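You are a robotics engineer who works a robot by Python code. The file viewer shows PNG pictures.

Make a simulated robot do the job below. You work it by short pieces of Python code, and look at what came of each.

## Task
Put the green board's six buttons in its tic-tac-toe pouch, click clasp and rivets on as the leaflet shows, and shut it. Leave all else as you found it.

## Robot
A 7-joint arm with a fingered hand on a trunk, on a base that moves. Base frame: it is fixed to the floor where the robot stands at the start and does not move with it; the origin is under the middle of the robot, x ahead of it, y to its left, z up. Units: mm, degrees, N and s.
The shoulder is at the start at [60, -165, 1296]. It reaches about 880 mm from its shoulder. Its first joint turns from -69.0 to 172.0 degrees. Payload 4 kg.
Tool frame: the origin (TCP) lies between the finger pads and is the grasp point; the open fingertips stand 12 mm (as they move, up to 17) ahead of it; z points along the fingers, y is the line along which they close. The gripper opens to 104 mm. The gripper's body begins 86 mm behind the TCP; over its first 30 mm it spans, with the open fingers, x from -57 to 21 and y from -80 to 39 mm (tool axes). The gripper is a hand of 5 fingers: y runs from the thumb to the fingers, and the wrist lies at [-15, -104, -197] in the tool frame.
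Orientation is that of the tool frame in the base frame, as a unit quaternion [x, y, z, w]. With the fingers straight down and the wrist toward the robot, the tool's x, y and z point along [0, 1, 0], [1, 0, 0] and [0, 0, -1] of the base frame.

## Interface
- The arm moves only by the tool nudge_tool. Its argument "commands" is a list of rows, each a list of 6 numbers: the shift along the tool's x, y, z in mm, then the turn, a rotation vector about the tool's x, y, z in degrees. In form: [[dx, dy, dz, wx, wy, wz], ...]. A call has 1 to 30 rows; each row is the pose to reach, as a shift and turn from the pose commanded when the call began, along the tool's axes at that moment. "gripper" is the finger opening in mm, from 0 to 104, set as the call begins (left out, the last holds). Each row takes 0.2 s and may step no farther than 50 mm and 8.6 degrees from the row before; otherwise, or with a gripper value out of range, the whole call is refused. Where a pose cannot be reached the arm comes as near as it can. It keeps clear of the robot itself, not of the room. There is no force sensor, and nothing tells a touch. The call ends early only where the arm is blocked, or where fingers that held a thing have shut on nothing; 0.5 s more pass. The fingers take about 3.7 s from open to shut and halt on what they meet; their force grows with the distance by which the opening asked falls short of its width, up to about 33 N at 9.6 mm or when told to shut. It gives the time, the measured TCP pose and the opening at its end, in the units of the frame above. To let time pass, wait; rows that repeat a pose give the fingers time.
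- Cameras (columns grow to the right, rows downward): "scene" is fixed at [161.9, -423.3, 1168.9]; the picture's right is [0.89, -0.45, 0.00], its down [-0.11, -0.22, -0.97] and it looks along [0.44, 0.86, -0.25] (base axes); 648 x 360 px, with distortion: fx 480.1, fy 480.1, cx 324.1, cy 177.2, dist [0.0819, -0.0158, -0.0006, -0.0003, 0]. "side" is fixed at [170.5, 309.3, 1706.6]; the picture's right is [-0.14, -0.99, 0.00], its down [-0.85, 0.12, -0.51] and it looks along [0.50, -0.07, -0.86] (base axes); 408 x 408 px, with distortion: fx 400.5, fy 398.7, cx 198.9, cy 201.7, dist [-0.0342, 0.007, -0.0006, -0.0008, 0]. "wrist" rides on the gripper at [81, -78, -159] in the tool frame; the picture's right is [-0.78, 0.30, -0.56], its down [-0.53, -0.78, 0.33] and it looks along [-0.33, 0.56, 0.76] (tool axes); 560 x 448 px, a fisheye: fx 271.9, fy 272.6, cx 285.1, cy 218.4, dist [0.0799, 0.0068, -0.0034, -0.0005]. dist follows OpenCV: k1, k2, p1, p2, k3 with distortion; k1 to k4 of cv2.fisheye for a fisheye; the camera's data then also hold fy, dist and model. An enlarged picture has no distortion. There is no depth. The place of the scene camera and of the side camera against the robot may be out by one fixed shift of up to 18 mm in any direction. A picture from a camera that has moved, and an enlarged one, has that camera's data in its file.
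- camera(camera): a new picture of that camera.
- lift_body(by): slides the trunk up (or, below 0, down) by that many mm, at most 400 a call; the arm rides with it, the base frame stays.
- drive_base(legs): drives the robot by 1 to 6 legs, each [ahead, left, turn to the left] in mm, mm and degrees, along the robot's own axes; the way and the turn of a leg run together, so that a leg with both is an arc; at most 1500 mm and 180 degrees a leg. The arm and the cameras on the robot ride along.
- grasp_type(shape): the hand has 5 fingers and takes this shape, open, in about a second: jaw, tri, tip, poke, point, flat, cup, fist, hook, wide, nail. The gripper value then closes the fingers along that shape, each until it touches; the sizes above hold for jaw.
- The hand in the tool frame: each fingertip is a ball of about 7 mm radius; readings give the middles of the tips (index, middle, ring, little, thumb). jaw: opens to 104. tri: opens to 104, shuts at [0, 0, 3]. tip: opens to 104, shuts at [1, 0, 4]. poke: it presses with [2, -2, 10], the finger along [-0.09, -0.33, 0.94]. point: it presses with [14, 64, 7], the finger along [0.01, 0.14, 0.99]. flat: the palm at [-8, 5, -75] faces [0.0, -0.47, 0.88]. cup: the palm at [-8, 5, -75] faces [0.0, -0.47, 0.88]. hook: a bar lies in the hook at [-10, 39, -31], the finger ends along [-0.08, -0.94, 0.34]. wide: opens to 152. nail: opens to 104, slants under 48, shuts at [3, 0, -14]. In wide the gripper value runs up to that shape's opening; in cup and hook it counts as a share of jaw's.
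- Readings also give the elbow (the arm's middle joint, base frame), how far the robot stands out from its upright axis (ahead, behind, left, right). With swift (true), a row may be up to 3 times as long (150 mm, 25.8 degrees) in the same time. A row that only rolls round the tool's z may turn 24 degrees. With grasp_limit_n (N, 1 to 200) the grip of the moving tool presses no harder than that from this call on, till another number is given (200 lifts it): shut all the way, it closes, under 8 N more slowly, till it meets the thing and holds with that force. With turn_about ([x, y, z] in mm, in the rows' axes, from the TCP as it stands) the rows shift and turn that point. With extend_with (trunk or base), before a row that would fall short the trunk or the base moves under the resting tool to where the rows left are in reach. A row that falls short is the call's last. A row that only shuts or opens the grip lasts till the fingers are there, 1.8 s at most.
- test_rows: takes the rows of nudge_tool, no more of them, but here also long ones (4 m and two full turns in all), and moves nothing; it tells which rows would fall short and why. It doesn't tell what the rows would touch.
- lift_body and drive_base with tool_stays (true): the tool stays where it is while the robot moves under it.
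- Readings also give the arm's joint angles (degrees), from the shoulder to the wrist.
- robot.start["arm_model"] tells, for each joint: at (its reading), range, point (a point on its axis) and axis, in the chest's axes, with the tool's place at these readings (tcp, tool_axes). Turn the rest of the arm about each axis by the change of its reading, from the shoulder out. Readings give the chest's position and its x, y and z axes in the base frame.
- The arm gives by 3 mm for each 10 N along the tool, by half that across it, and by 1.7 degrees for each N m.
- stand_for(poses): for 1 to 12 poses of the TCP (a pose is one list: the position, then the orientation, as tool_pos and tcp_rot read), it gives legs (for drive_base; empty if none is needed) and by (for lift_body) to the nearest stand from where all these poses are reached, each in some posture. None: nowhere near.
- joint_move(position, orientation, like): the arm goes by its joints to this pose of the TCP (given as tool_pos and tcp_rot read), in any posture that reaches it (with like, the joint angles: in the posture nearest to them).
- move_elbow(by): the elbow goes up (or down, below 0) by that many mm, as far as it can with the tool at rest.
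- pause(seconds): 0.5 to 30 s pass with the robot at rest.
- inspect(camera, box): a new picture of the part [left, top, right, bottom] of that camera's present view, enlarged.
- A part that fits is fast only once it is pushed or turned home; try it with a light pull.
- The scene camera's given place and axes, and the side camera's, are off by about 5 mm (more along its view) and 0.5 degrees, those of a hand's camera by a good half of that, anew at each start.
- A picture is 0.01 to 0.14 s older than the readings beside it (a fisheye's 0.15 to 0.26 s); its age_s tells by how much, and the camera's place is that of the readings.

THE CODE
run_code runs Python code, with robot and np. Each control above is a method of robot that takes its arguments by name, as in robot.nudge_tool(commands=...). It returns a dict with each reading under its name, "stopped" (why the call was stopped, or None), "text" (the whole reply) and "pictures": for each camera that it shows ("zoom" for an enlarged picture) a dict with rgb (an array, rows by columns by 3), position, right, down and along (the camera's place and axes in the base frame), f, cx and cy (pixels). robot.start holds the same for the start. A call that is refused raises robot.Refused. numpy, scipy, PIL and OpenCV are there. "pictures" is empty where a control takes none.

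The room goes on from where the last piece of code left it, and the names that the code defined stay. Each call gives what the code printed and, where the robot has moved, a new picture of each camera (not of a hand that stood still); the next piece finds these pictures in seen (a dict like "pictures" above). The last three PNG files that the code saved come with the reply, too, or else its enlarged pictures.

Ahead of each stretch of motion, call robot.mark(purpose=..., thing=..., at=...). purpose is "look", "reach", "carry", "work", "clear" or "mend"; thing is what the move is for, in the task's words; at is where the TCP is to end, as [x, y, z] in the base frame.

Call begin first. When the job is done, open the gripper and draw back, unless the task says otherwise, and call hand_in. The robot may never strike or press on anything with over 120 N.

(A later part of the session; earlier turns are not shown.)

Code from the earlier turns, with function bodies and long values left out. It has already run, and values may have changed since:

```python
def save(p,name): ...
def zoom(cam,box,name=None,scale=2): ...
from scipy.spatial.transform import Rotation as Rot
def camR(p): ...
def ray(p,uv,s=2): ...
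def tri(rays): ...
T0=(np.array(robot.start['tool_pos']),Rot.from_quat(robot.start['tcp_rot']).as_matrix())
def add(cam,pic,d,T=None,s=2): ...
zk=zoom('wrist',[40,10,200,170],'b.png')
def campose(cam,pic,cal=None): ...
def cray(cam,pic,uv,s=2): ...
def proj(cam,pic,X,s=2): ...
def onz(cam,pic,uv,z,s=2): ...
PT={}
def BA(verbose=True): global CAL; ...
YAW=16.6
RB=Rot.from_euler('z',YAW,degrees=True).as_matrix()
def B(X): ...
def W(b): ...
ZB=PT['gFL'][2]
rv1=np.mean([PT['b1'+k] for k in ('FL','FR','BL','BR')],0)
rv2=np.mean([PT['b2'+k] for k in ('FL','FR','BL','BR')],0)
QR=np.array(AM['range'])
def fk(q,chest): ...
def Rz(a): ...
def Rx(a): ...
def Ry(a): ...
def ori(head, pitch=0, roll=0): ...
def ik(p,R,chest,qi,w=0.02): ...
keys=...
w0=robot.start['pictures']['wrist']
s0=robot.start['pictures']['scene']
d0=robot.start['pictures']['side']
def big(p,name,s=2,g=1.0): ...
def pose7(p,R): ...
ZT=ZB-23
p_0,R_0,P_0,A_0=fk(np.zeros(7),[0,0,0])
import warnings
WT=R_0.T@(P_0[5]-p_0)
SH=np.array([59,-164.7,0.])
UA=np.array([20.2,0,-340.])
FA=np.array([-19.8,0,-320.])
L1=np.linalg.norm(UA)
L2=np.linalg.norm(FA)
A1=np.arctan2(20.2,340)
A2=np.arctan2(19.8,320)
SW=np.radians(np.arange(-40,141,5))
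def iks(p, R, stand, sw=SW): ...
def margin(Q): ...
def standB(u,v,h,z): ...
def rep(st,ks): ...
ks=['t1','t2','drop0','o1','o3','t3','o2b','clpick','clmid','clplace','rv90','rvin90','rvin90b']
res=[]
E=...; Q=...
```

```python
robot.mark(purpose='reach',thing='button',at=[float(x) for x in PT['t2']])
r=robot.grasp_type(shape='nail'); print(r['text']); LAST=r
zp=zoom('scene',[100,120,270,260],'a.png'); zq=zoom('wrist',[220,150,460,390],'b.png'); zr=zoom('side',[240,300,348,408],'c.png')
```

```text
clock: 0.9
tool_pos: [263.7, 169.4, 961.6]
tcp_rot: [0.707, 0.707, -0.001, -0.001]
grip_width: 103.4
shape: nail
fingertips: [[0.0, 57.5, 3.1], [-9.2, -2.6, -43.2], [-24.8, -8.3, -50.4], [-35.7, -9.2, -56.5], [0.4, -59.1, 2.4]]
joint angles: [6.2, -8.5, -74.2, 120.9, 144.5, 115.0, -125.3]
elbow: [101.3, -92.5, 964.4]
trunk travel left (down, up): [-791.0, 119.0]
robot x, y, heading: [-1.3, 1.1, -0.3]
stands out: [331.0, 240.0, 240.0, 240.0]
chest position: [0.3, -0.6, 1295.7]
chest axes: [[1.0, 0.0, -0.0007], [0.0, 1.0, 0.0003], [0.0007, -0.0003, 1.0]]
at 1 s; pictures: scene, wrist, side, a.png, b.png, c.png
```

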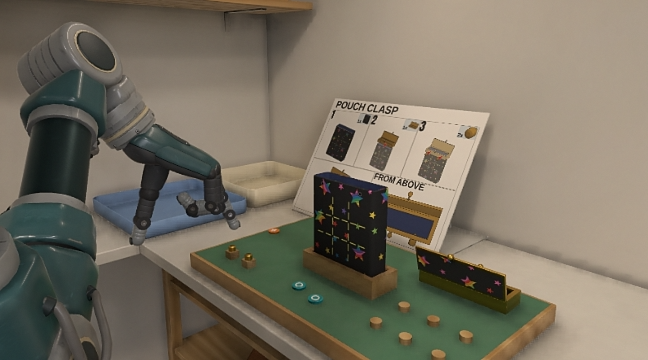

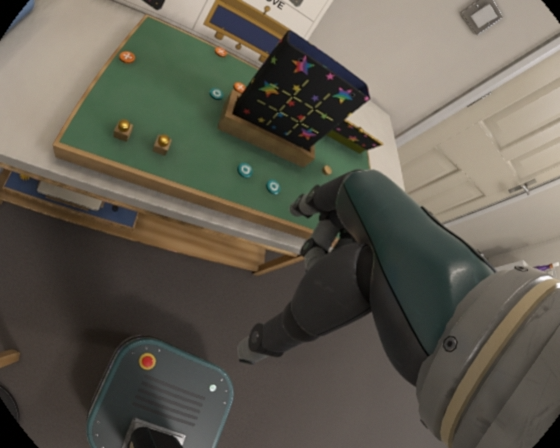

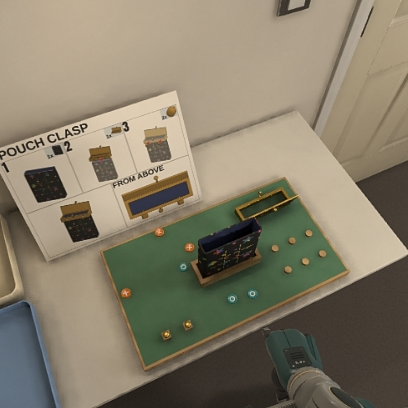

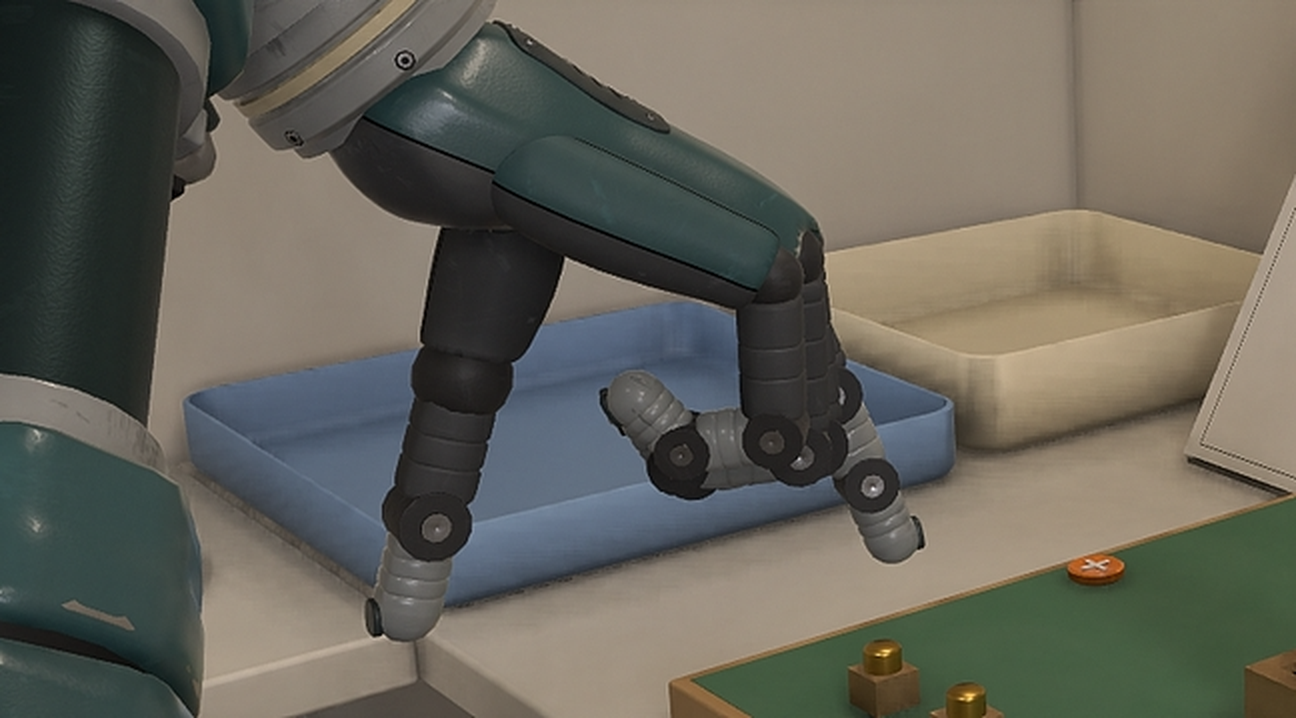

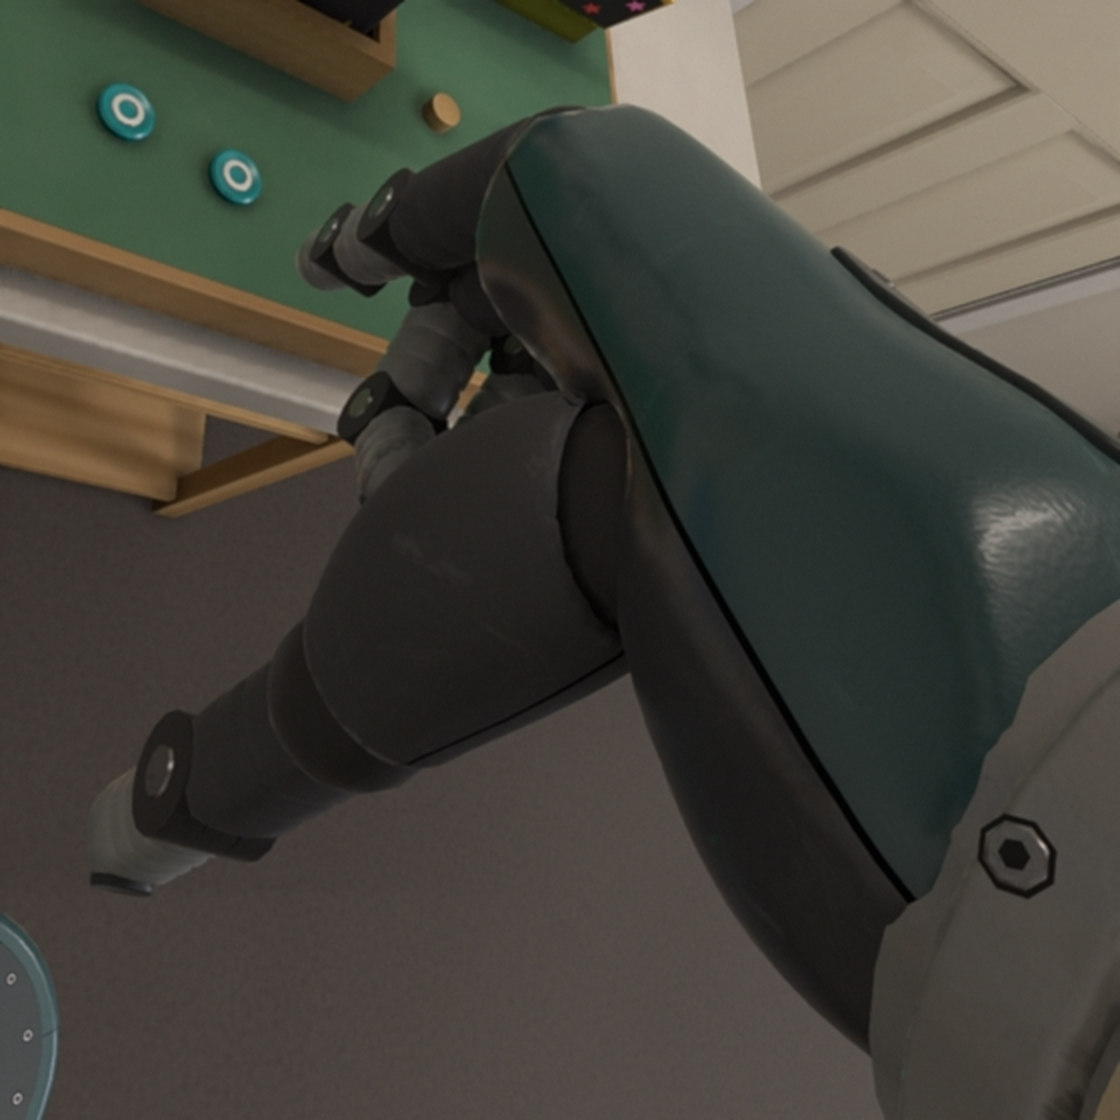

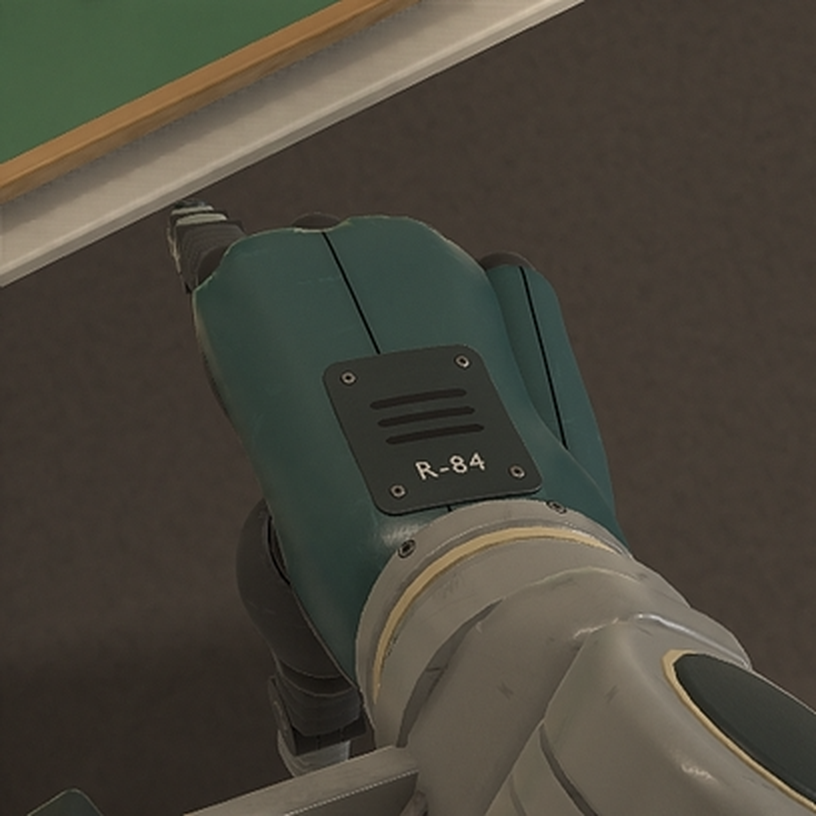

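```python
def TP(r): return np.array(r['tool_pos'],float),Rot.from_quat(r['tcp_rot']).as_matrix()
def ontool(cam,pic,uv,T,ax,val,s=2):
    o,d=cray(cam,pic,uv,s); o=T[1].T@(o-T[0]); d=T[1].T@d; return o+d*(val-o[ax])/d[ax]
T=TP(LAST)
for n,uv,x in [('littleMCP',(778,277),-48),('littlePIP',(770,440),-52),('littleDIP',(682,455),-47),('ringPIP',(803,458),-36),('midPIP',(818,448),-18),('idxPIP',(840,394),0),('idxDIP',(872,486),-4),('idxtip',(892,536),0),('thumbIP',(433,527),-7),('thumbMCP',(462,380),0),('thumbbase',(495,250),0),('ringMCP',(805,245),-29)]:
    print(n,ontool('scene',zp,uv,T,0,x))
def chain(pts,n=4):
    pts=np.array(pts,float); return np.concatenate([np.linspace(a,b,n) for a,b in zip(pts[:-1],pts[1:])])
BODY=np.concatenate([chain([[x,y,z,11],[x*0.75-4,-38,-112,15]],6) for x,y,z in [(12,28,-70),(-8,31,-68),(-29,27,-71),(-47,20,-74)]]+[chain([[-15,-55,-131,36],[-15,-75,-158,42],[-15,-104,-197,55]]),chain([[20,-80,-163,16],[84,-83,-166,24]])])
NAIL=np.concatenate([BODY,chain([[12,28,-70,10],[8,42,-34,9],[3,21,-10,8]]),chain([[0,-35,-90,17],[0,-48,-52,13],[0,-38,-25,11],[2,-22,-10,8]]),chain([[-8,31,-68,9],[-9,33,-29,9],[-9,8,-27,9],[-9,-3,-43,8]]),chain([[-29,27,-71,9],[-28,27,-35,9],[-26,2,-34,9],[-25,-8,-50,8]]),chain([[-48,20,-74,9],[-45,20,-42,9],[-40,0,-41,9],[-36,-9,-56,8]])])
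def boxd(P,lo,hi):
    q=np.maximum(np.array(lo)-P,P-np.array(hi)); return np.linalg.norm(np.maximum(q,0),axis=1)+np.minimum(q.max(1),0)
OBST={'pouch':([0,-66,0],[36,66,160]),'holder':([-10.4,-76.6,0],[46.8,76.6,30.4]),'clasp':([65,-226,0],[150,-83,73]),'rv1':([-85,180,0],[-67,198,24]),'rv2':([-85,130,0],[-67,148,24])}
def clear(p,R,S=None):
    S=NAIL if S is None else S
    P=B(p+S[:,:3]@R.T); d={k:(boxd(P,*b)-S[:,3]).min() for k,b in OBST.items()}
    n=np.array([-258,0,148.]);n/=np.linalg.norm(n); dl=(P-[215,0,-23])@n
    dl=np.hypot(np.maximum(dl,0),np.maximum(-34-P[:,1],0)); d['leaf']=(dl-S[:,3]).min()
    return d
TIPM=np.array([3,0,-10.])
for n in ['t1','t2','t3','o2','o3']:
    print(n)
    for roll in (0,-10,-20,-30):
        row=[]
        for h in range(-150,121,15):
            R=ori(h,0,roll); p=W([*B(PT[n])[:2],7])-R@TIPM; row.append(min(clear(p,R).values()))
        print(' ',roll,' '.join('%d:%d'%(h,x) for h,x in zip(range(-150,121,15),row)))
```

```text
littleMCP [-48.    19.96 -80.03]
littlePIP [-52.    15.27 -43.71]
littleDIP [-47.    -3.34 -41.31]
ringPIP [-36.    26.27 -33.13]
midPIP [-18.    34.29 -29.16]
idxPIP [  0.    44.86 -36.48]
idxDIP [ -4.    50.81 -12.73]
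idxtip [-0.   56.46  2.75]
thumbIP [ -7.   -53.17 -19.  ]
thumbMCP [  0.   -43.34 -51.25]
thumbbase [  0.   -33.7  -81.24]
ringMCP [-29.    30.98 -82.17]
t1
  0 -150:-28 -135:-18 -120:-19 -105:-6 -90:17 -75:27 -60:17 -45:10 -30:4 -15:1 0:1 15:3 30:4 45:0 60:-1 75:-1 90:-1 105:-21 120:-37
  -10 -150:-46 -135:-34 -120:-20 -105:-5 -90:18 -75:23 -60:14 -45:7 -30:2 -15:0 0:1 15:5 30:8 45:7 60:7 75:8 90:10 105:4 120:-16
  -20 -150:-51 -135:-49 -120:-37 -105:-17 -90:1 -75:16 -60:10 -45:4 -30:0 -15:0 0:1 15:6 30:12 45:12 60:14 75:15 90:19 105:22 120:5
  -30 -150:-53 -135:-53 -120:-49 -105:-32 -90:-13 -75:4 -60:4 -45:0 -30:-1 -15:-1 0:1 15:6 30:14 45:17 60:20 75:23 90:28 105:30 120:26
t2
  0 -150:-35 -135:-23 -120:-19 -105:-21 -90:-21 -75:-4 -60:25 -45:18 -30:13 -15:10 0:9 15:12 30:12 45:6 60:3 75:3 90:6 105:0 120:-20
  -10 -150:-39 -135:-36 -120:-26 -105:-26 -90:-27 -75:-5 -60:18 -45:15 -30:10 -15:8 0:9 15:13 30:16 45:14 60:13 75:13 90:16 105:20 120:5
  -20 -150:-49 -135:-47 -120:-41 -105:-33 -90:-26 -75:-4 -60:18 -45:13 -30:9 -15:7 0:9 15:14 30:20 45:20 60:22 75:23 90:26 105:29 120:30
  -30 -150:-55 -135:-55 -120:-57 -105:-50 -90:-41 -75:-15 -60:13 -45:9 -30:7 -15:7 0:9 15:15 30:22 45:25 60:28 75:32 90:36 105:38 120:35
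t3
  0 -150:-12 -135:-16 -120:-16 -105:-13 -90:-14 -75:-17 -60:-26 -45:-22 -30:-21 -15:-22 0:-30 15:-40 30:-50 45:-54 60:-46 75:-31 90:-17 105:-19 120:-21
  -10 -150:-14 -135:-16 -120:-14 -105:-12 -90:-11 -75:-13 -60:-17 -45:-13 -30:-12 -15:-11 0:-13 15:-20 30:-35 45:-45 60:-55 75:-46 90:-35 105:-26 120:-32
  -20 -150:-17 -135:-18 -120:-12 -105:-11 -90:-8 -75:-10 -60:-11 -45:-8 -30:-6 -15:0 0:0 15:-2 30:-14 45:-29 60:-40 75:-51 90:-53 105:-41 120:-35
  -30 -150:-19 -135:-19 -120:-11 -105:-10 -90:-6 -75:-7 -60:-4 -45:0 -30:1 -15:4 0:5 15:0 30:-9 45:-17 60:-22 75:-31 90:-44 105:-57 120:-43
o2
  0 -150:-1 -135:-3 -120:-7 -105:-7 -90:-4 -75:-4 -60:-9 -45:-15 -30:-30 -15:-46 0:-51 15:-47 30:-41 45:-33 60:-19 75:-19 90:-21 105:-20 120:4
  -10 -150:2 -135:1 -120:1 -105:2 -90:6 -75:8 -60:6 -45:-1 -30:-9 -15:-24 0:-40 15:-50 30:-46 45:-43 60:-36 75:-26 90:-28 105:-35 120:-18
  -20 -150:6 -135:7 -120:8 -105:9 -90:13 -75:17 -60:19 -45:12 -30:3 -15:-4 0:-18 15:-36 30:-54 45:-53 60:-49 75:-41 90:-28 105:-29 120:-18
  -30 -150:7 -135:2 -120:-3 -105:1 -90:15 -75:26 -60:24 -45:15 -30:5 -15:-2 0:-7 15:-13 30:-35 45:-52 60:-54 75:-57 90:-50 105:-36 120:-16
o3
  0 -150:17 -135:14 -120:18 -105:28 -90:44 -75:48 -60:42 -45:35 -30:30 -15:11 0:-7 15:-10 30:0 45:16 60:-5 75:1 90:20 105:32 120:35
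  -10 -150:-1 -135:-9 -120:-9 -105:-1 -90:14 -75:36 -60:38 -45:32 -30:28 -15:26 0:16 15:-3 30:-10 45:-1 60:-2 75:-23 90:-5 105:19 120:41
  -20 -150:-21 -135:-24 -120:-24 -105:-24 -90:-15 -75:6 -60:35 -45:29 -30:25 -15:24 0:26 15:15 30:-9 45:-20 60:-11 75:-26 90:-28 105:-2 120:30
  -30 -150:-24 -135:-24 -120:-24 -105:-24 -90:-24 -75:-20 -60:9 -45:25 -30:23 -15:22 0:25 15:30 30:7 45:-23 60:-36 75:-25 90:-37 105:-20 120:14
at 1 s; pictures: none, as the robot has not moved
```

```python
keys.update({'t1':([-62,24,0],ori(-60)),'t2':([-71,-22,0],ori(-45)),'t3':([53,93,0],ori(-10,0,-28)),'o2':([93,59,0],ori(-60,0,-15)),'o3':([161,110,0],ori(-35)),'o1':([50,236,0],ori(-10)),
 'drop':([18,0,165],ori(-30)),'dropP':([18,0,165],ori(-30,-15)),'clpick':([118,-154,0],ori(92,0,12)),'clplace':([18,0,168],ori(-90,0,12)),'clhome':([18,0,140],ori(-90,0,12)),
 'clpickB':([118,-154,0],ori(-88,0,-35)),'clplaceB':([18,0,168],ori(90,0,-35))})
def best(ks,zs,us=(-520,-480,-440,-400,-360),vs=(-200,-120,-40,40,80,120),hs=(-45,-30,-15,0,15,30,45,60,75),br=slice(None),n=10):
    res=[]
    for u in us:
      for v in vs:
        for h in hs:
          for z in zs:
            st=standB(u,v,h,z); ms=[]
            for k in ks:
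                Q,E=iks(W(keys[k][0]),keys[k][1],st,SW[4:30:2]); ms.append(-99 if Q is None else margin(Q)[br].max())
                if ms[-1]<0: break
            res.append((round(float(min(ms)),1),u,v,h,z,ks[int(np.argmin(ms))]))
    res.sort(reverse=True)
    for r in res[:n]: print(r)
    return res
print('buttons');best(['t1','t2','t3','o1','o2','o3','drop'],(1350,1410),br=1)
print('place');best(['clplace'],(1410,))
print('B');best(['clpickB','clplaceB'],(1200,1300,1410))
for s in [(-460,100,20,1410),(-440,120,45,1410)]:
    print(s);rep(standB(*s),['t1','t2','t3','o1','o2','o3','drop','dropP','clpick','clmid','clplace','clhome','rv90','rvin90','rvin90b','rvin','rvin2'])
```

```text
buttons
(26.8, -520, 120, 30, 1410, 'drop')
(26.0, -480, 120, 15, 1410, 't1')
(25.4, -520, 80, 30, 1410, 't1')
(24.8, -480, 80, 15, 1410, 't1')
(23.9, -520, 40, 45, 1410, 't1')
(23.4, -520, 120, 15, 1350, 't1')
(23.3, -520, 40, 30, 1410, 't1')
(23.1, -480, 40, 30, 1410, 't1')
(23.0, -440, 120, 0, 1410, 'o2')
(22.7, -520, 80, 45, 1410, 'drop')
place
(20.5, -520, 120, 75, 1410, 'clplace')
(20.0, -520, 120, -15, 1410, 'clplace')
(19.3, -520, 80, 75, 1410, 'clplace')
(19.2, -520, 80, -15, 1410, 'clplace')
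(17.7, -520, 120, 60, 1410, 'clplace')
(17.4, -480, 120, -15, 1410, 'clplace')
(17.4, -520, 120, 0, 1410, 'clplace')
(16.8, -520, 40, 75, 1410, 'clplace')
(16.7, -480, 80, -15, 1410, 'clplace')
(16.6, -520, 80, 0, 1410, 'clplace')
B
(22.0, -520, 80, 75, 1300, 'clplaceB')
(21.7, -520, 120, 60, 1300, 'clplaceB')
(20.5, -440, 120, 45, 1410, 'clplaceB')
(18.2, -480, 120, 75, 1300, 'clplaceB')
(17.8, -440, 80, 60, 1410, 'clplaceB')
(17.8, -520, 40, 75, 1300, 'clplaceB')
(17.6, -520, 80, 60, 1300, 'clplaceB')
(17.4, -440, 120, 60, 1410, 'clplaceB')
(17.4, -440, 80, 45, 1410, 'clplaceB')
(17.4, -520, 120, 45, 1300, 'clpickB')
(-460, 100, 20, 1410)
t1        .00122344322100........011233443210..|.00122345544333332222333322100....... [-12.   3. -12.  98. -37. -88.  95.]
t2        ..001233333221100............001110..|..00123345667666555555555554332100... [-20.  16. -15. 104. -28. -79.  90.]
t3        .0011233444332100........01223432110.|.00112334455665555555555555565432110. [  56.   22. -113.   73.   30.  -84.  102.]
o1        ..001223322110...........0012233210..|..001223344556667777888888876543210.. [ 45.  19. -91.  73.  12. -72. 109.]
o2        0111223343210.......01223455666543210|0111223344444333333344444555666543210 [  59.   20. -110.   54. -123.   82.  -52.]
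o3        01112233332110.........00122344543210|0111223344556667778888899999876543210 [ 51.  24. -93.  58.  27. -67. 117.]
drop      ...0112211000...........0011122310...|...0112344444333333333334444444310... [ -7.  -1.   5. 122. -25. -88.  40.]
dropP     ...01233444433221100..........0010...|...0123344444444333222222222223210... [ -14.    1.   -3.  122.  139.   75. -128.]
clpick far
clmid     ..............000011111112211111.....|.0011233444444444444444444444441..... [  1.   1.  29. 121.   6. -86.  -8.]
clplace   ...012100................0112333210..|...012100.....................00110.. [  82.   45. -122.  111. -119.   96.   10.]
clhome    ...0122100.............001122343210..|...0122100.............0......00110.. [  78.   43. -122.  107. -121.   94.   10.]
rv90      ..01122334455666776655433210..12..10.|..0112334566788999999999999986543210. [  4.  27. -33.  95.  52. -56. -48.]
rvin90    ......0012234456666666677888888888764|......00122344531...13467888888888764 [ -25.   46.  -34.  104.   61.   39. -122.]
rvin90b   ........00112234455555555555556678888|........00112223345421....13456678888 [ -17.   64.  -52.  101.   70.   58. -116.]
rvin      0012233445566655443321100............|........01234455443321100............ [-18.  10. -16.  72.  33.  81. -28.]
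rvin2     ...001122334455666655443322110.......|...0010......00112233443322110....... [-23.  13.  -6.  73.  30.  80. -17.]
(-440, 120, 45, 1410)
t1        .....001233322100..........0011223321|.....001233455544443333333210.....011 [-30.   4.   8. 108. -29. -86. 104.]
t2        .........00122222111100..............|.........001233454444444455565432110. [-34.  51. -27. 112.  -5. -84. 141.]
t3        ..0112234444332110.........0012233310|..01122344566655554444444444555654310 [-10.  12.   0.  91. -34. -82.  53.]
o1        ..01123332211100............00011210.|..0112334556778877777777777777654210. [ -4.  20. -18.  92. -19. -73.  81.]
o2        11223344433210.......0012344556676432|1122334444433332222233333445556655432 [  52.   54. -108.   78. -121.   77.  -37.]
o3        112233333221100...........00112233432|1122333455667888887777788888887665432 [ 29.  56. -72.  80.  23. -70. 128.]
drop      ......000............................|......0112222222222222222222110...... [-18. -12.  42. 133. -16. -81.  31.]
dropP     .......001222222222111000............|.......00122222222222222222222222220. [ -29.  -11.   29.  133.  147.   66. -130.]
clpick far
clmid     ........0000....0122222100...........|33223333333333333333332100........... [  3.  -6.  77. 128.  15. -91. -28.]
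clplace   ...00112100..............00122332....|...00112100..................0011.... [  63.   82. -111.  126. -128.   94.   15.]
clhome    ....011221100..........00011233441...|....011221100..........00....00121... [  69.   78. -122.  122. -129.   90.   18.]
rv90      ....001123345566777776654321..1..0242|....001123345567777777777777777777642 [ -28.   26.    2.  107. -127.   52.  127.]
rvin90    ...................001223322221111112|...................001221....01111112 [-49.  -6.  28. 104. -23.  39. -54.]
rvin90b   ......000000....000011123322111100000|......000000....00001112320.....00000 [-50.  -5.  39.  98. -27.  50. -45.]
rvin      ..........00112233445443322110.......|...............011223343322110....... [-34.   5.   5.  77.  38.  89. -25.]
rvin2     011100000...0000011122334454443322100|011100000...000..........001122322100 [-38.   4.  16.  75.  35.  88. -12.]
at 1 s; pictures: none, as the robot has not moved
```

```python
o,d=cray('scene',s0,(625,12)); ob=B(o);db=d@RB; sh=ob+db*(395-ob[0])/db[0]; print('wall shelf',sh)
assert sh[1]>470
def leg_for(st_from,st_to):
    # arc leg: body-frame twist that ends at st_to
    d=Rz(-st_from[2])[:2,:2]@(np.array(st_to[:2])-np.array(st_from[:2])); th=np.radians(st_to[2]-st_from[2])
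    if abs(th)<1e-3: return [float(d[0]),float(d[1]),0.]
    V=np.array([[np.sin(th),-(1-np.cos(th))],[1-np.cos(th),np.sin(th)]])/th
    v=np.linalg.solve(V,d); return [float(v[0]),float(v[1]),float(np.degrees(th))]
ST1=standB(-480,100,20,1408); leg=leg_for((0,0,0),ST1); print(ST1,leg)
robot.mark(purpose='reach',thing='button',at=[float(x) for x in PT['o1']])
r=robot.lift_body(by=110); print(r['text'])
r=robot.drive_base(legs=[leg]); print(r['text']); LAST=r
```

```text
wall shelf [395.   505.69 463.06]
(np.float64(4.8056754427537385), np.float64(157.12718580598641), 36.6, 1408) [54.82681613855658, 150.2125595400918, 36.6]
clock: 2.8
tool_pos: [263.5, 166.3, 1070.1]
tcp_rot: [0.707, 0.707, -0.001, -0.001]
grip_width: 104.2
shape: nail
fingertips: [[-0.7, 57.8, 1.2], [-8.3, -4.3, -46.9], [-24.8, -7.5, -54.6], [-35.8, -8.8, -61.4], [-0.6, -60.1, 1.4]]
joint angles: [6.1, -8.4, -74.2, 121.0, 144.5, 114.9, -125.3]
elbow: [102.3, -97.4, 1074.5]
trunk travel left (down, up): [-901.0, 9.0]
robot x, y, heading: [-1.3, 1.1, -0.3]
stands out: [331.0, 240.0, 240.0, 240.0]
chest position: [0.4, -0.8, 1406.6]
chest axes: [[1.0, 0.0, -0.0007], [0.0, 1.0, 0.0003], [0.0007, -0.0003, 1.0]]
clock: 5.2
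tool_pos: [111.7, 451.9, 1071.7]
tcp_rot: [0.442, 0.897, 0.0, -0.001]
grip_width: 104.2
shape: nail
fingertips: [[-0.7, 57.8, 1.2], [-8.3, -4.3, -46.9], [-24.8, -7.5, -54.6], [-35.8, -8.8, -61.4], [-0.6, -60.1, 1.4]]
joint angles: [6.2, -8.5, -74.1, 121.0, 144.5, 115.0, -125.3]
elbow: [145.1, 144.2, 1074.7]
trunk travel left (down, up): [-901.0, 9.0]
robot x, y, heading: [1.3, 159.8, 37.3]
stands out: [331.0, 240.0, 240.0, 240.0]
chest position: [5.3, 157.5, 1406.5]
chest axes: [[0.7937, 0.6083, -0.0006], [-0.6083, 0.7937, 0.001], [0.001, -0.0004, 1.0]]
at 5 s; pictures: scene, wrist, side
```

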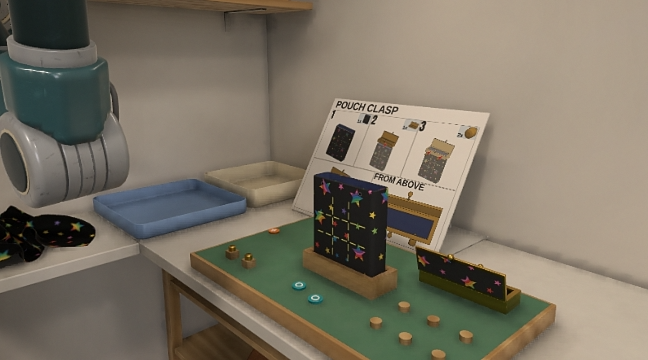

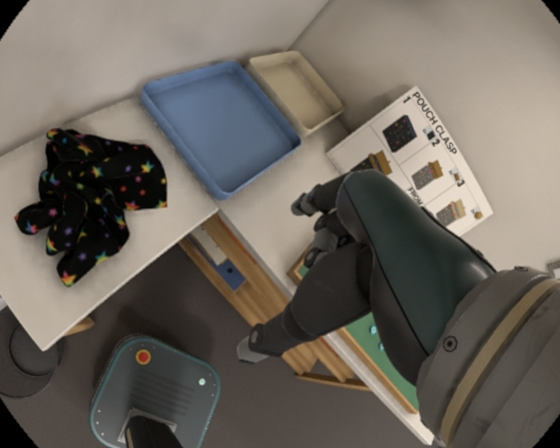

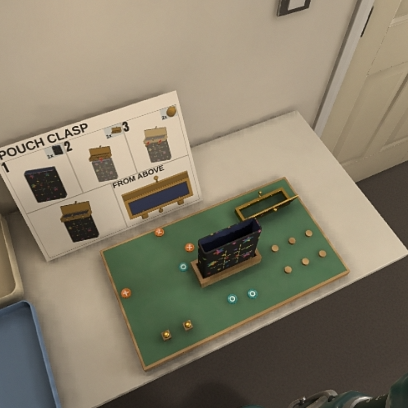

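```python
from scipy.spatial.transform import Slerp
CMD=TP(LAST)
def stand_now(r=None):
    r=r or LAST; c=r['chest position']; a=r['chest axes'][0]; return (c[0],c[1],np.degrees(np.arctan2(a[1],a[0])),c[2])
def rel(p,R,base=None):
    b=base or CMD; return [float(x) for x in np.concatenate([b[1].T@(p-b[0]),np.degrees(Rot.from_matrix(b[1].T@R).as_rotvec())])]
def path(wps,start=None,step=40,rstep=8,blend=0):
    # wps: (p,R[,step]) ; corners are rounded by 'blend' passes of smoothing
    cur=start or CMD; out=[]
    for w in wps:
        p,R=np.array(w[0],float),w[1]; st=w[2] if len(w)>2 else step
        rv=Rot.from_matrix(cur[1].T@R).as_rotvec()
        n=max(1,int(np.ceil(max(np.linalg.norm(p-cur[0])/st,np.degrees(np.linalg.norm(rv))/rstep)-1e-6)))
        for i in range(1,n+1): out.append((cur[0]+(p-cur[0])*i/n,cur[1]@Rot.from_rotvec(rv*i/n).as_matrix()))
        cur=(p,R)
    for _ in range(blend):
        a=[start or CMD]+out
        out=[((a[i-1][0]+2*a[i][0]+a[i+1][0])/4,Rot.from_matrix([a[i-1][1],a[i][1],a[i+1][1]]).mean([1,2,1]).as_matrix()) for i in range(1,len(a)-1)]+[a[-1]]
    return out
def show(r):
    T=TP(r); ft=np.array(r['fingertips'])
    print('t',r['clock'],'stopped',r['stopped'],'tcpB',B(T[0]),'err',(T[0]-CMD[0])@RB,'roterrB',np.degrees(Rot.from_matrix(T[1]@CMD[1].T).as_rotvec())@RB,'grip',r['grip_width'])
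    print('  q',r['joint angles'],'elbowB',B(r['elbow']).round(0),'chest z',r['chest position'][2])
    print('  idx',ft[0],'thumb',ft[4],'B:',B(T[0]+T[1]@ft[0]),B(T[0]+T[1]@ft[4]))
def run(poses,quiet=False,**kw):
    global CMD,LAST
    while poses:
        part,poses=poses[:30],poses[30:]
        r=robot.nudge_tool(commands=[rel(*x) for x in part],**kw); LAST=r
        CMD=part[-1]
        T=TP(r); bad=r['stopped'] or np.linalg.norm(T[0]-CMD[0])>15
        if not quiet or bad: show(r)
        if bad:
            print(r['text']); CMD=T; raise RuntimeError('stopped')
    return r
def test(wps): print(robot.test_rows(commands=[rel(w[0],w[1]) for w in wps])['text'])
def at(b,R,pt=None): return (W(b)-R@(TIPM if pt is None else np.array(pt)),R)
print(stand_now(),B(CMD[0]))
R1=ori(-10); 
test([at([50,236,60],R1),at([50,236,7],R1),at([50,236,100],R1),at([18,100,200],ori(-20)),at([18,0,175],ori(-30))])
rep(stand_now(),['t1','t2','t3','o1','o2','o3','drop','dropP'])
Q,E=iks(*at([50,236,100],R1),stand_now()); print(np.c_[np.degrees(SW),Q[1]][6:26:2])
```

```text
(5.3, 157.5, np.float64(37.466933881858594), 1406.5) [-293.35  351.95  243.12]
every row is in reach
fingertips at the last pose, as now bent (base frame): [[565.0, 186.0, 992.0], [502.0, 192.0, 1041.0], [496.0, 177.0, 1049.0], [491.0, 167.0, 1055.0], [450.0, 214.0, 992.0]]
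t1        ..0122344322100........011233443210..|..01223445444333333333333322100...... [-10.   5. -13.  96. -34. -89.  96.]
t2        ..001223333221100............0011210.|..00122345667666655555555555432210... [-18.  15. -12. 103. -27. -78.  87.]
t3        .0011233444332100........01223443210.|.00112334455666555555555556666543210. [  56.   23. -111.   71.   30.  -82.  100.]
o1        ..001223322100...........01122332100.|..0012233445566677788888888765432100. [ 45.  19. -89.  71.  12. -70. 107.]
o2        1112233343210.......01223456666543210|1112233344444444444444445556666543210 [  59.   20. -108.   50. -123.   81.  -56.]
o3        11122333332110.........01123345543210|1112233344556667778888999999876543210 [ 52.  24. -92.  54.  28. -65. 114.]
drop      ...012221100............0011222310...|...0122344444333333333344444444310... [ -4.   4.   4. 120. -23. -90.  43.]
dropP     ...0122344433222110...........0110...|...0122344444444433332222222333310... [-11.   4.  -3. 121. -38. -78.  53.]
[[-10.     9.62 -10.66 -12.57  87.97 -34.05 -72.94  45.51]
 [  0.    11.51  -4.18 -19.71  87.97 -28.69 -76.66  51.82]
 [ 10.    14.19   2.01 -27.05  87.97 -23.02 -79.77  58.37]
 [ 20.    17.66   7.79 -34.74  87.97 -17.07 -82.22  65.16]
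 [ 30.    21.96  13.05 -42.9   87.97 -10.9  -83.94  72.13]
 [ 40.    27.09  17.63 -51.65  87.97  -4.57 -84.9   79.23]
 [ 50.    33.05  21.37 -61.03  87.97   1.81 -85.08  86.39]
 [ 60.    39.72  24.11 -71.01  87.97   8.18 -84.45  93.52]
 [ 70.    46.95  25.72 -81.44  87.97  14.42 -83.06 100.56]
 [ 80.    54.43  26.1  -92.1   87.97  20.48 -80.91 107.43]]
at 5 s; pictures: scene, wrist, side
```

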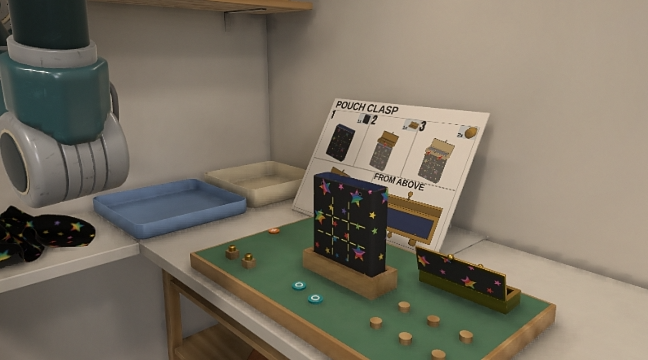

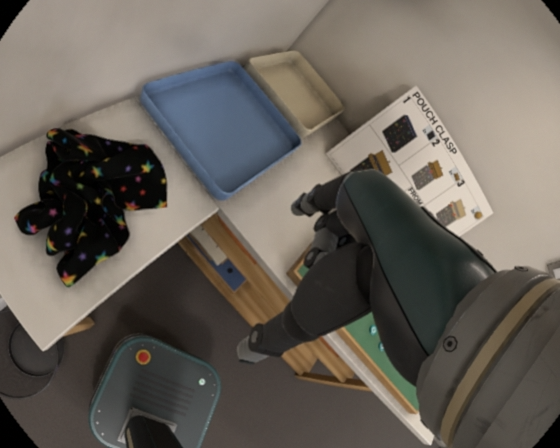

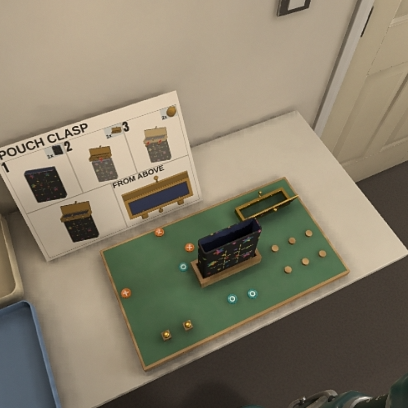

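```python
def test(wps):
    t=robot.test_rows(commands=[rel(w[0],w[1]) for w in wps])['text']; print('\n'.join(l for l in t.split('\n') if not l.startswith('fingertips')))
GR={'o1':ori(-10),'o3':ori(-35),'t3':ori(-10,0,-28),'o2':ori(-60,0,-15),'t1':ori(-60),'t2':ori(-45)}
for hd in (-30,-45,-60):
  dr=at([18,10,175],ori(hd))
  for n in GR:
    b=B(PT[n]); 
    up=at([b[0],b[1]+(10 if n=='t3' else 0),180],GR[n] if n in('t1','t2') else Rot.from_matrix([GR[n],dr[1]]).mean().as_matrix())
    print(hd,n,end=' '); test([at([50,236,60],R1),at([50,236,150],R1),dr,up,at([b[0],b[1],7],GR[n]),up,dr])
```

```text
-30 o1 every row is in reach
-30 o3 every row is in reach
-30 t3 every row is in reach
-30 o2 every row is in reach
-30 t1 every row is in reach
-30 t2 every row is in reach
-45 o1 every row is in reach
-45 o3 every row is in reach
-45 t3 every row is in reach
-45 o2 every row is in reach
-45 t1 every row is in reach
-45 t2 every row is in reach
-60 o1 every row is in reach
-60 o3 every row is in reach
-60 t3 every row is in reach
-60 o2 every row is in reach
-60 t1 every row is in reach
-60 t2 every row is in reach
at 5 s; pictures: scene, wrist, side
```

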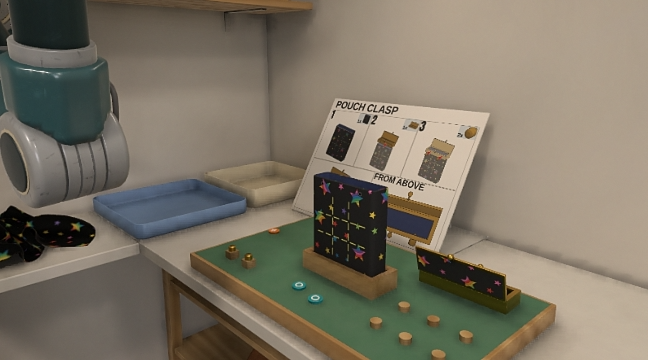

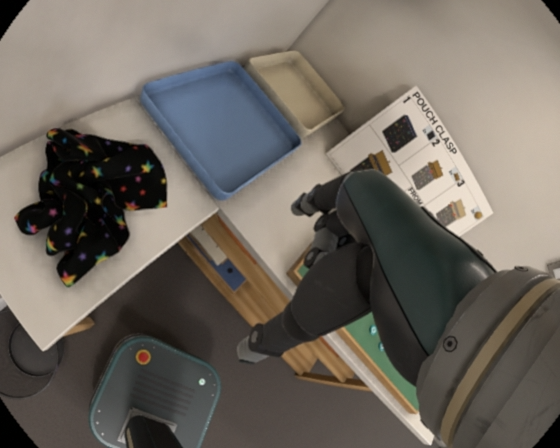

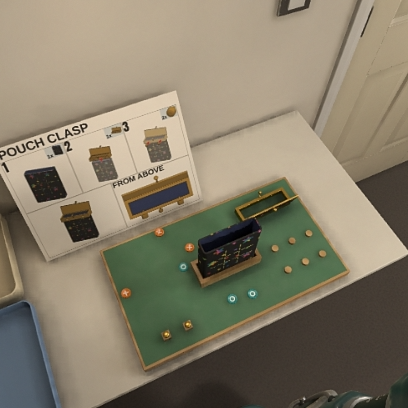

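```python
def mark(purpose,thing,p): robot.mark(purpose=purpose,thing=thing,at=[float(x) for x in p])
GR['o1']=ori(-15); b=B(PT['o1'])
tg=at([b[0],b[1],35],GR['o1']); mark('reach','button',tg[0])
run(path([at([b[0]-25,b[1]+5,75],GR['o1']),(*tg,20)],step=35,blend=2),gripper=32)
def zoomat(cam,X,half,name=None,scale=2):
    p=robot.camera(camera=cam)['pictures'][cam] if cam=='wrist' else robot.start['pictures'][cam]
    c=proj(cam,p,X,1)[0]; H,Wd=p['rgb'].shape[:2]; hx=half; hy=half*(H/Wd if cam=='scene' else 1)
    c=[np.clip(c[0],hx,Wd-hx),np.clip(c[1],hy,H-hy)]
    return zoom(cam,[int(round(c[0]-hx)),int(round(c[1]-hy)),int(round(c[0]+hx)),int(round(c[1]+hy))],name,scale)
za1=zoomat('scene',PT['o1']+[0,0,35],60,'a.png'); zb1=zoomat('wrist',PT['o1']+[0,0,20],60,'b.png'); L1_=LAST
```

```text
t 9.1 stopped None tcpB [ 47.45 231.88  23.52] err [-1.77 -1.36 -1.48] roterrB [-0.26 -0.01  0.18] grip 31.1
  q [15.7, 3.4, -32.8, 76.0, 156.0, 74.2, -107.8] elbowB [-259.   -1.  254.] chest z 1405.3
  idx [  2.1  23.5 -14.5] thumb [  1.  -24.8 -15. ] B: [ 70.71 227.97  38.04] [ 23.73 239.26  38.48]
at 9 s; pictures: scene, wrist, side, a.png, b.png
```

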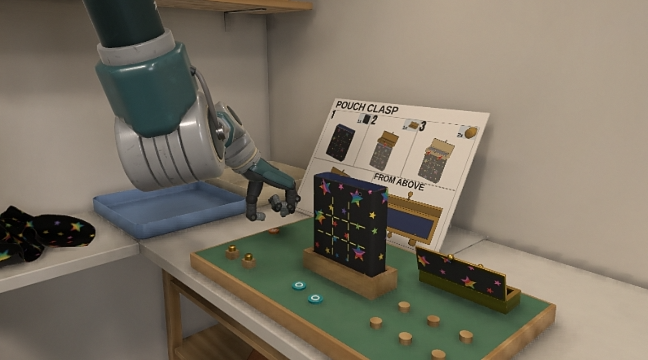

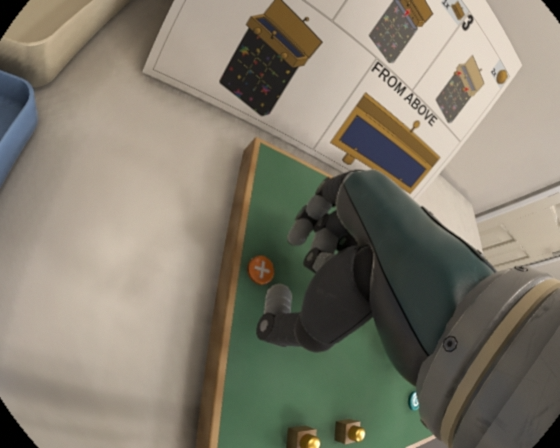

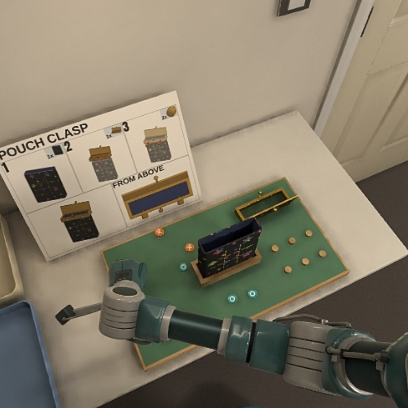

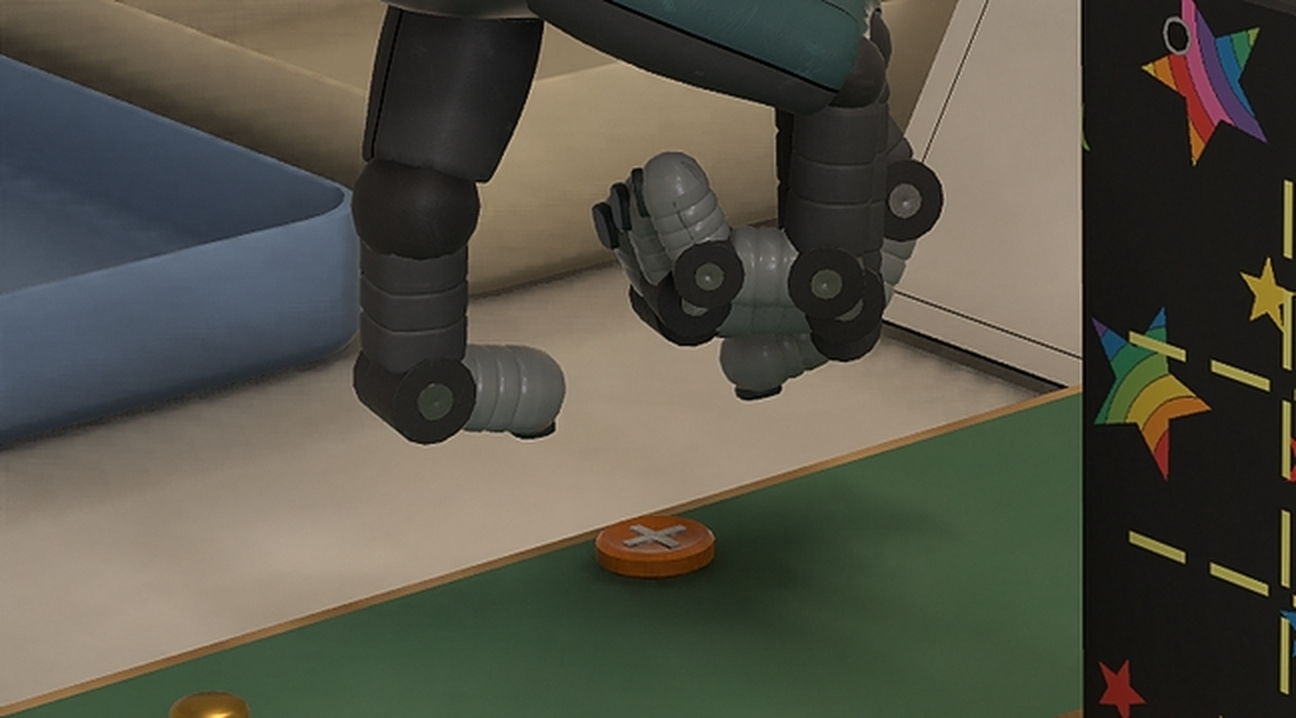

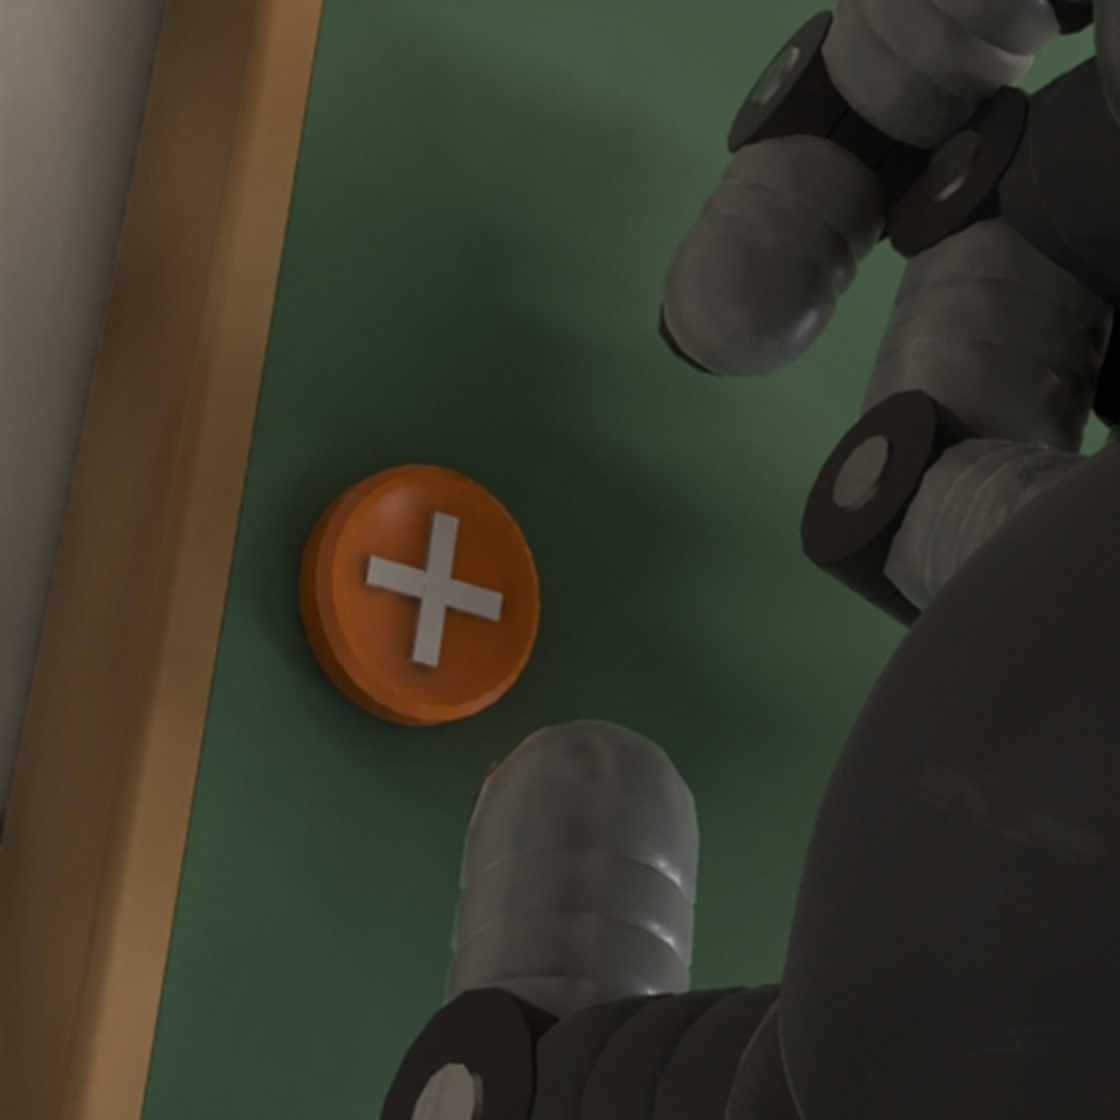

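```python
T=TP(LAST); ft=np.array(LAST['fingertips']); tips=T[0]+ft@T[1].T
print('o1 wrist',proj('wrist',zb1,PT['o1']),'obs (435,589)')
print('tips scene',proj('scene',za1,tips[[0,4]]),'obs (757,362),(528,388)')
print('tips wrist',proj('wrist',zb1,tips[[0,4]]),'obs (750,290),(582,835)')
print('o1 scene',proj('scene',za1,PT['o1']))
print('cam in tool',T[1].T@(zb1['position']-T[0]),T0[1].T@(w0['position']-T0[0]))
r=robot.camera(camera='wrist'); print(r.keys(), r['text'])
zc1=zoomat('wrist',(rv1+rv2)/2,55,'a.png'); zd1=zoomat('wrist',W([171.7,252.4,0]),50,'b.png')
print(proj('wrist',zc1,[PT[k] for k in ('b1BL','b1BR','b2BL','b2BR','b2FL','b2FR')]))
add('wrist',zk,dict(gBL=(800,317)),T0); print(B(onz('wrist',zk,(800,317),ZB)),proj('wrist',zd1,onz('wrist',zk,(800,317),ZB)))
```

```text
o1 wrist [[443.25 584.83]] obs (435,589)
tips scene [[765.97 351.51]
 [523.89 390.77]] obs (757,362),(528,388)
tips wrist [[768.72 277.44]
 [604.32 849.3 ]] obs (750,290),(582,835)
o1 scene [[654.34 535.67]]
cam in tool [  81.51  -78.47 -158.55] [  79.8  -78.4 -158.3]
dict_keys(['stopped', 'text', 'taken', 'pictures']) taken
[[ 268.87  843.16]
 [ 413.05  824.14]
 [ 651.29  783.78]
 [ 761.87  768.49]
 [ 659.76 1006.84]
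 [ 776.09  981.36]]
[170.99 252.39   0.  ] [[580.63 595.86]]
at 9 s; pictures: a.png, b.png
```

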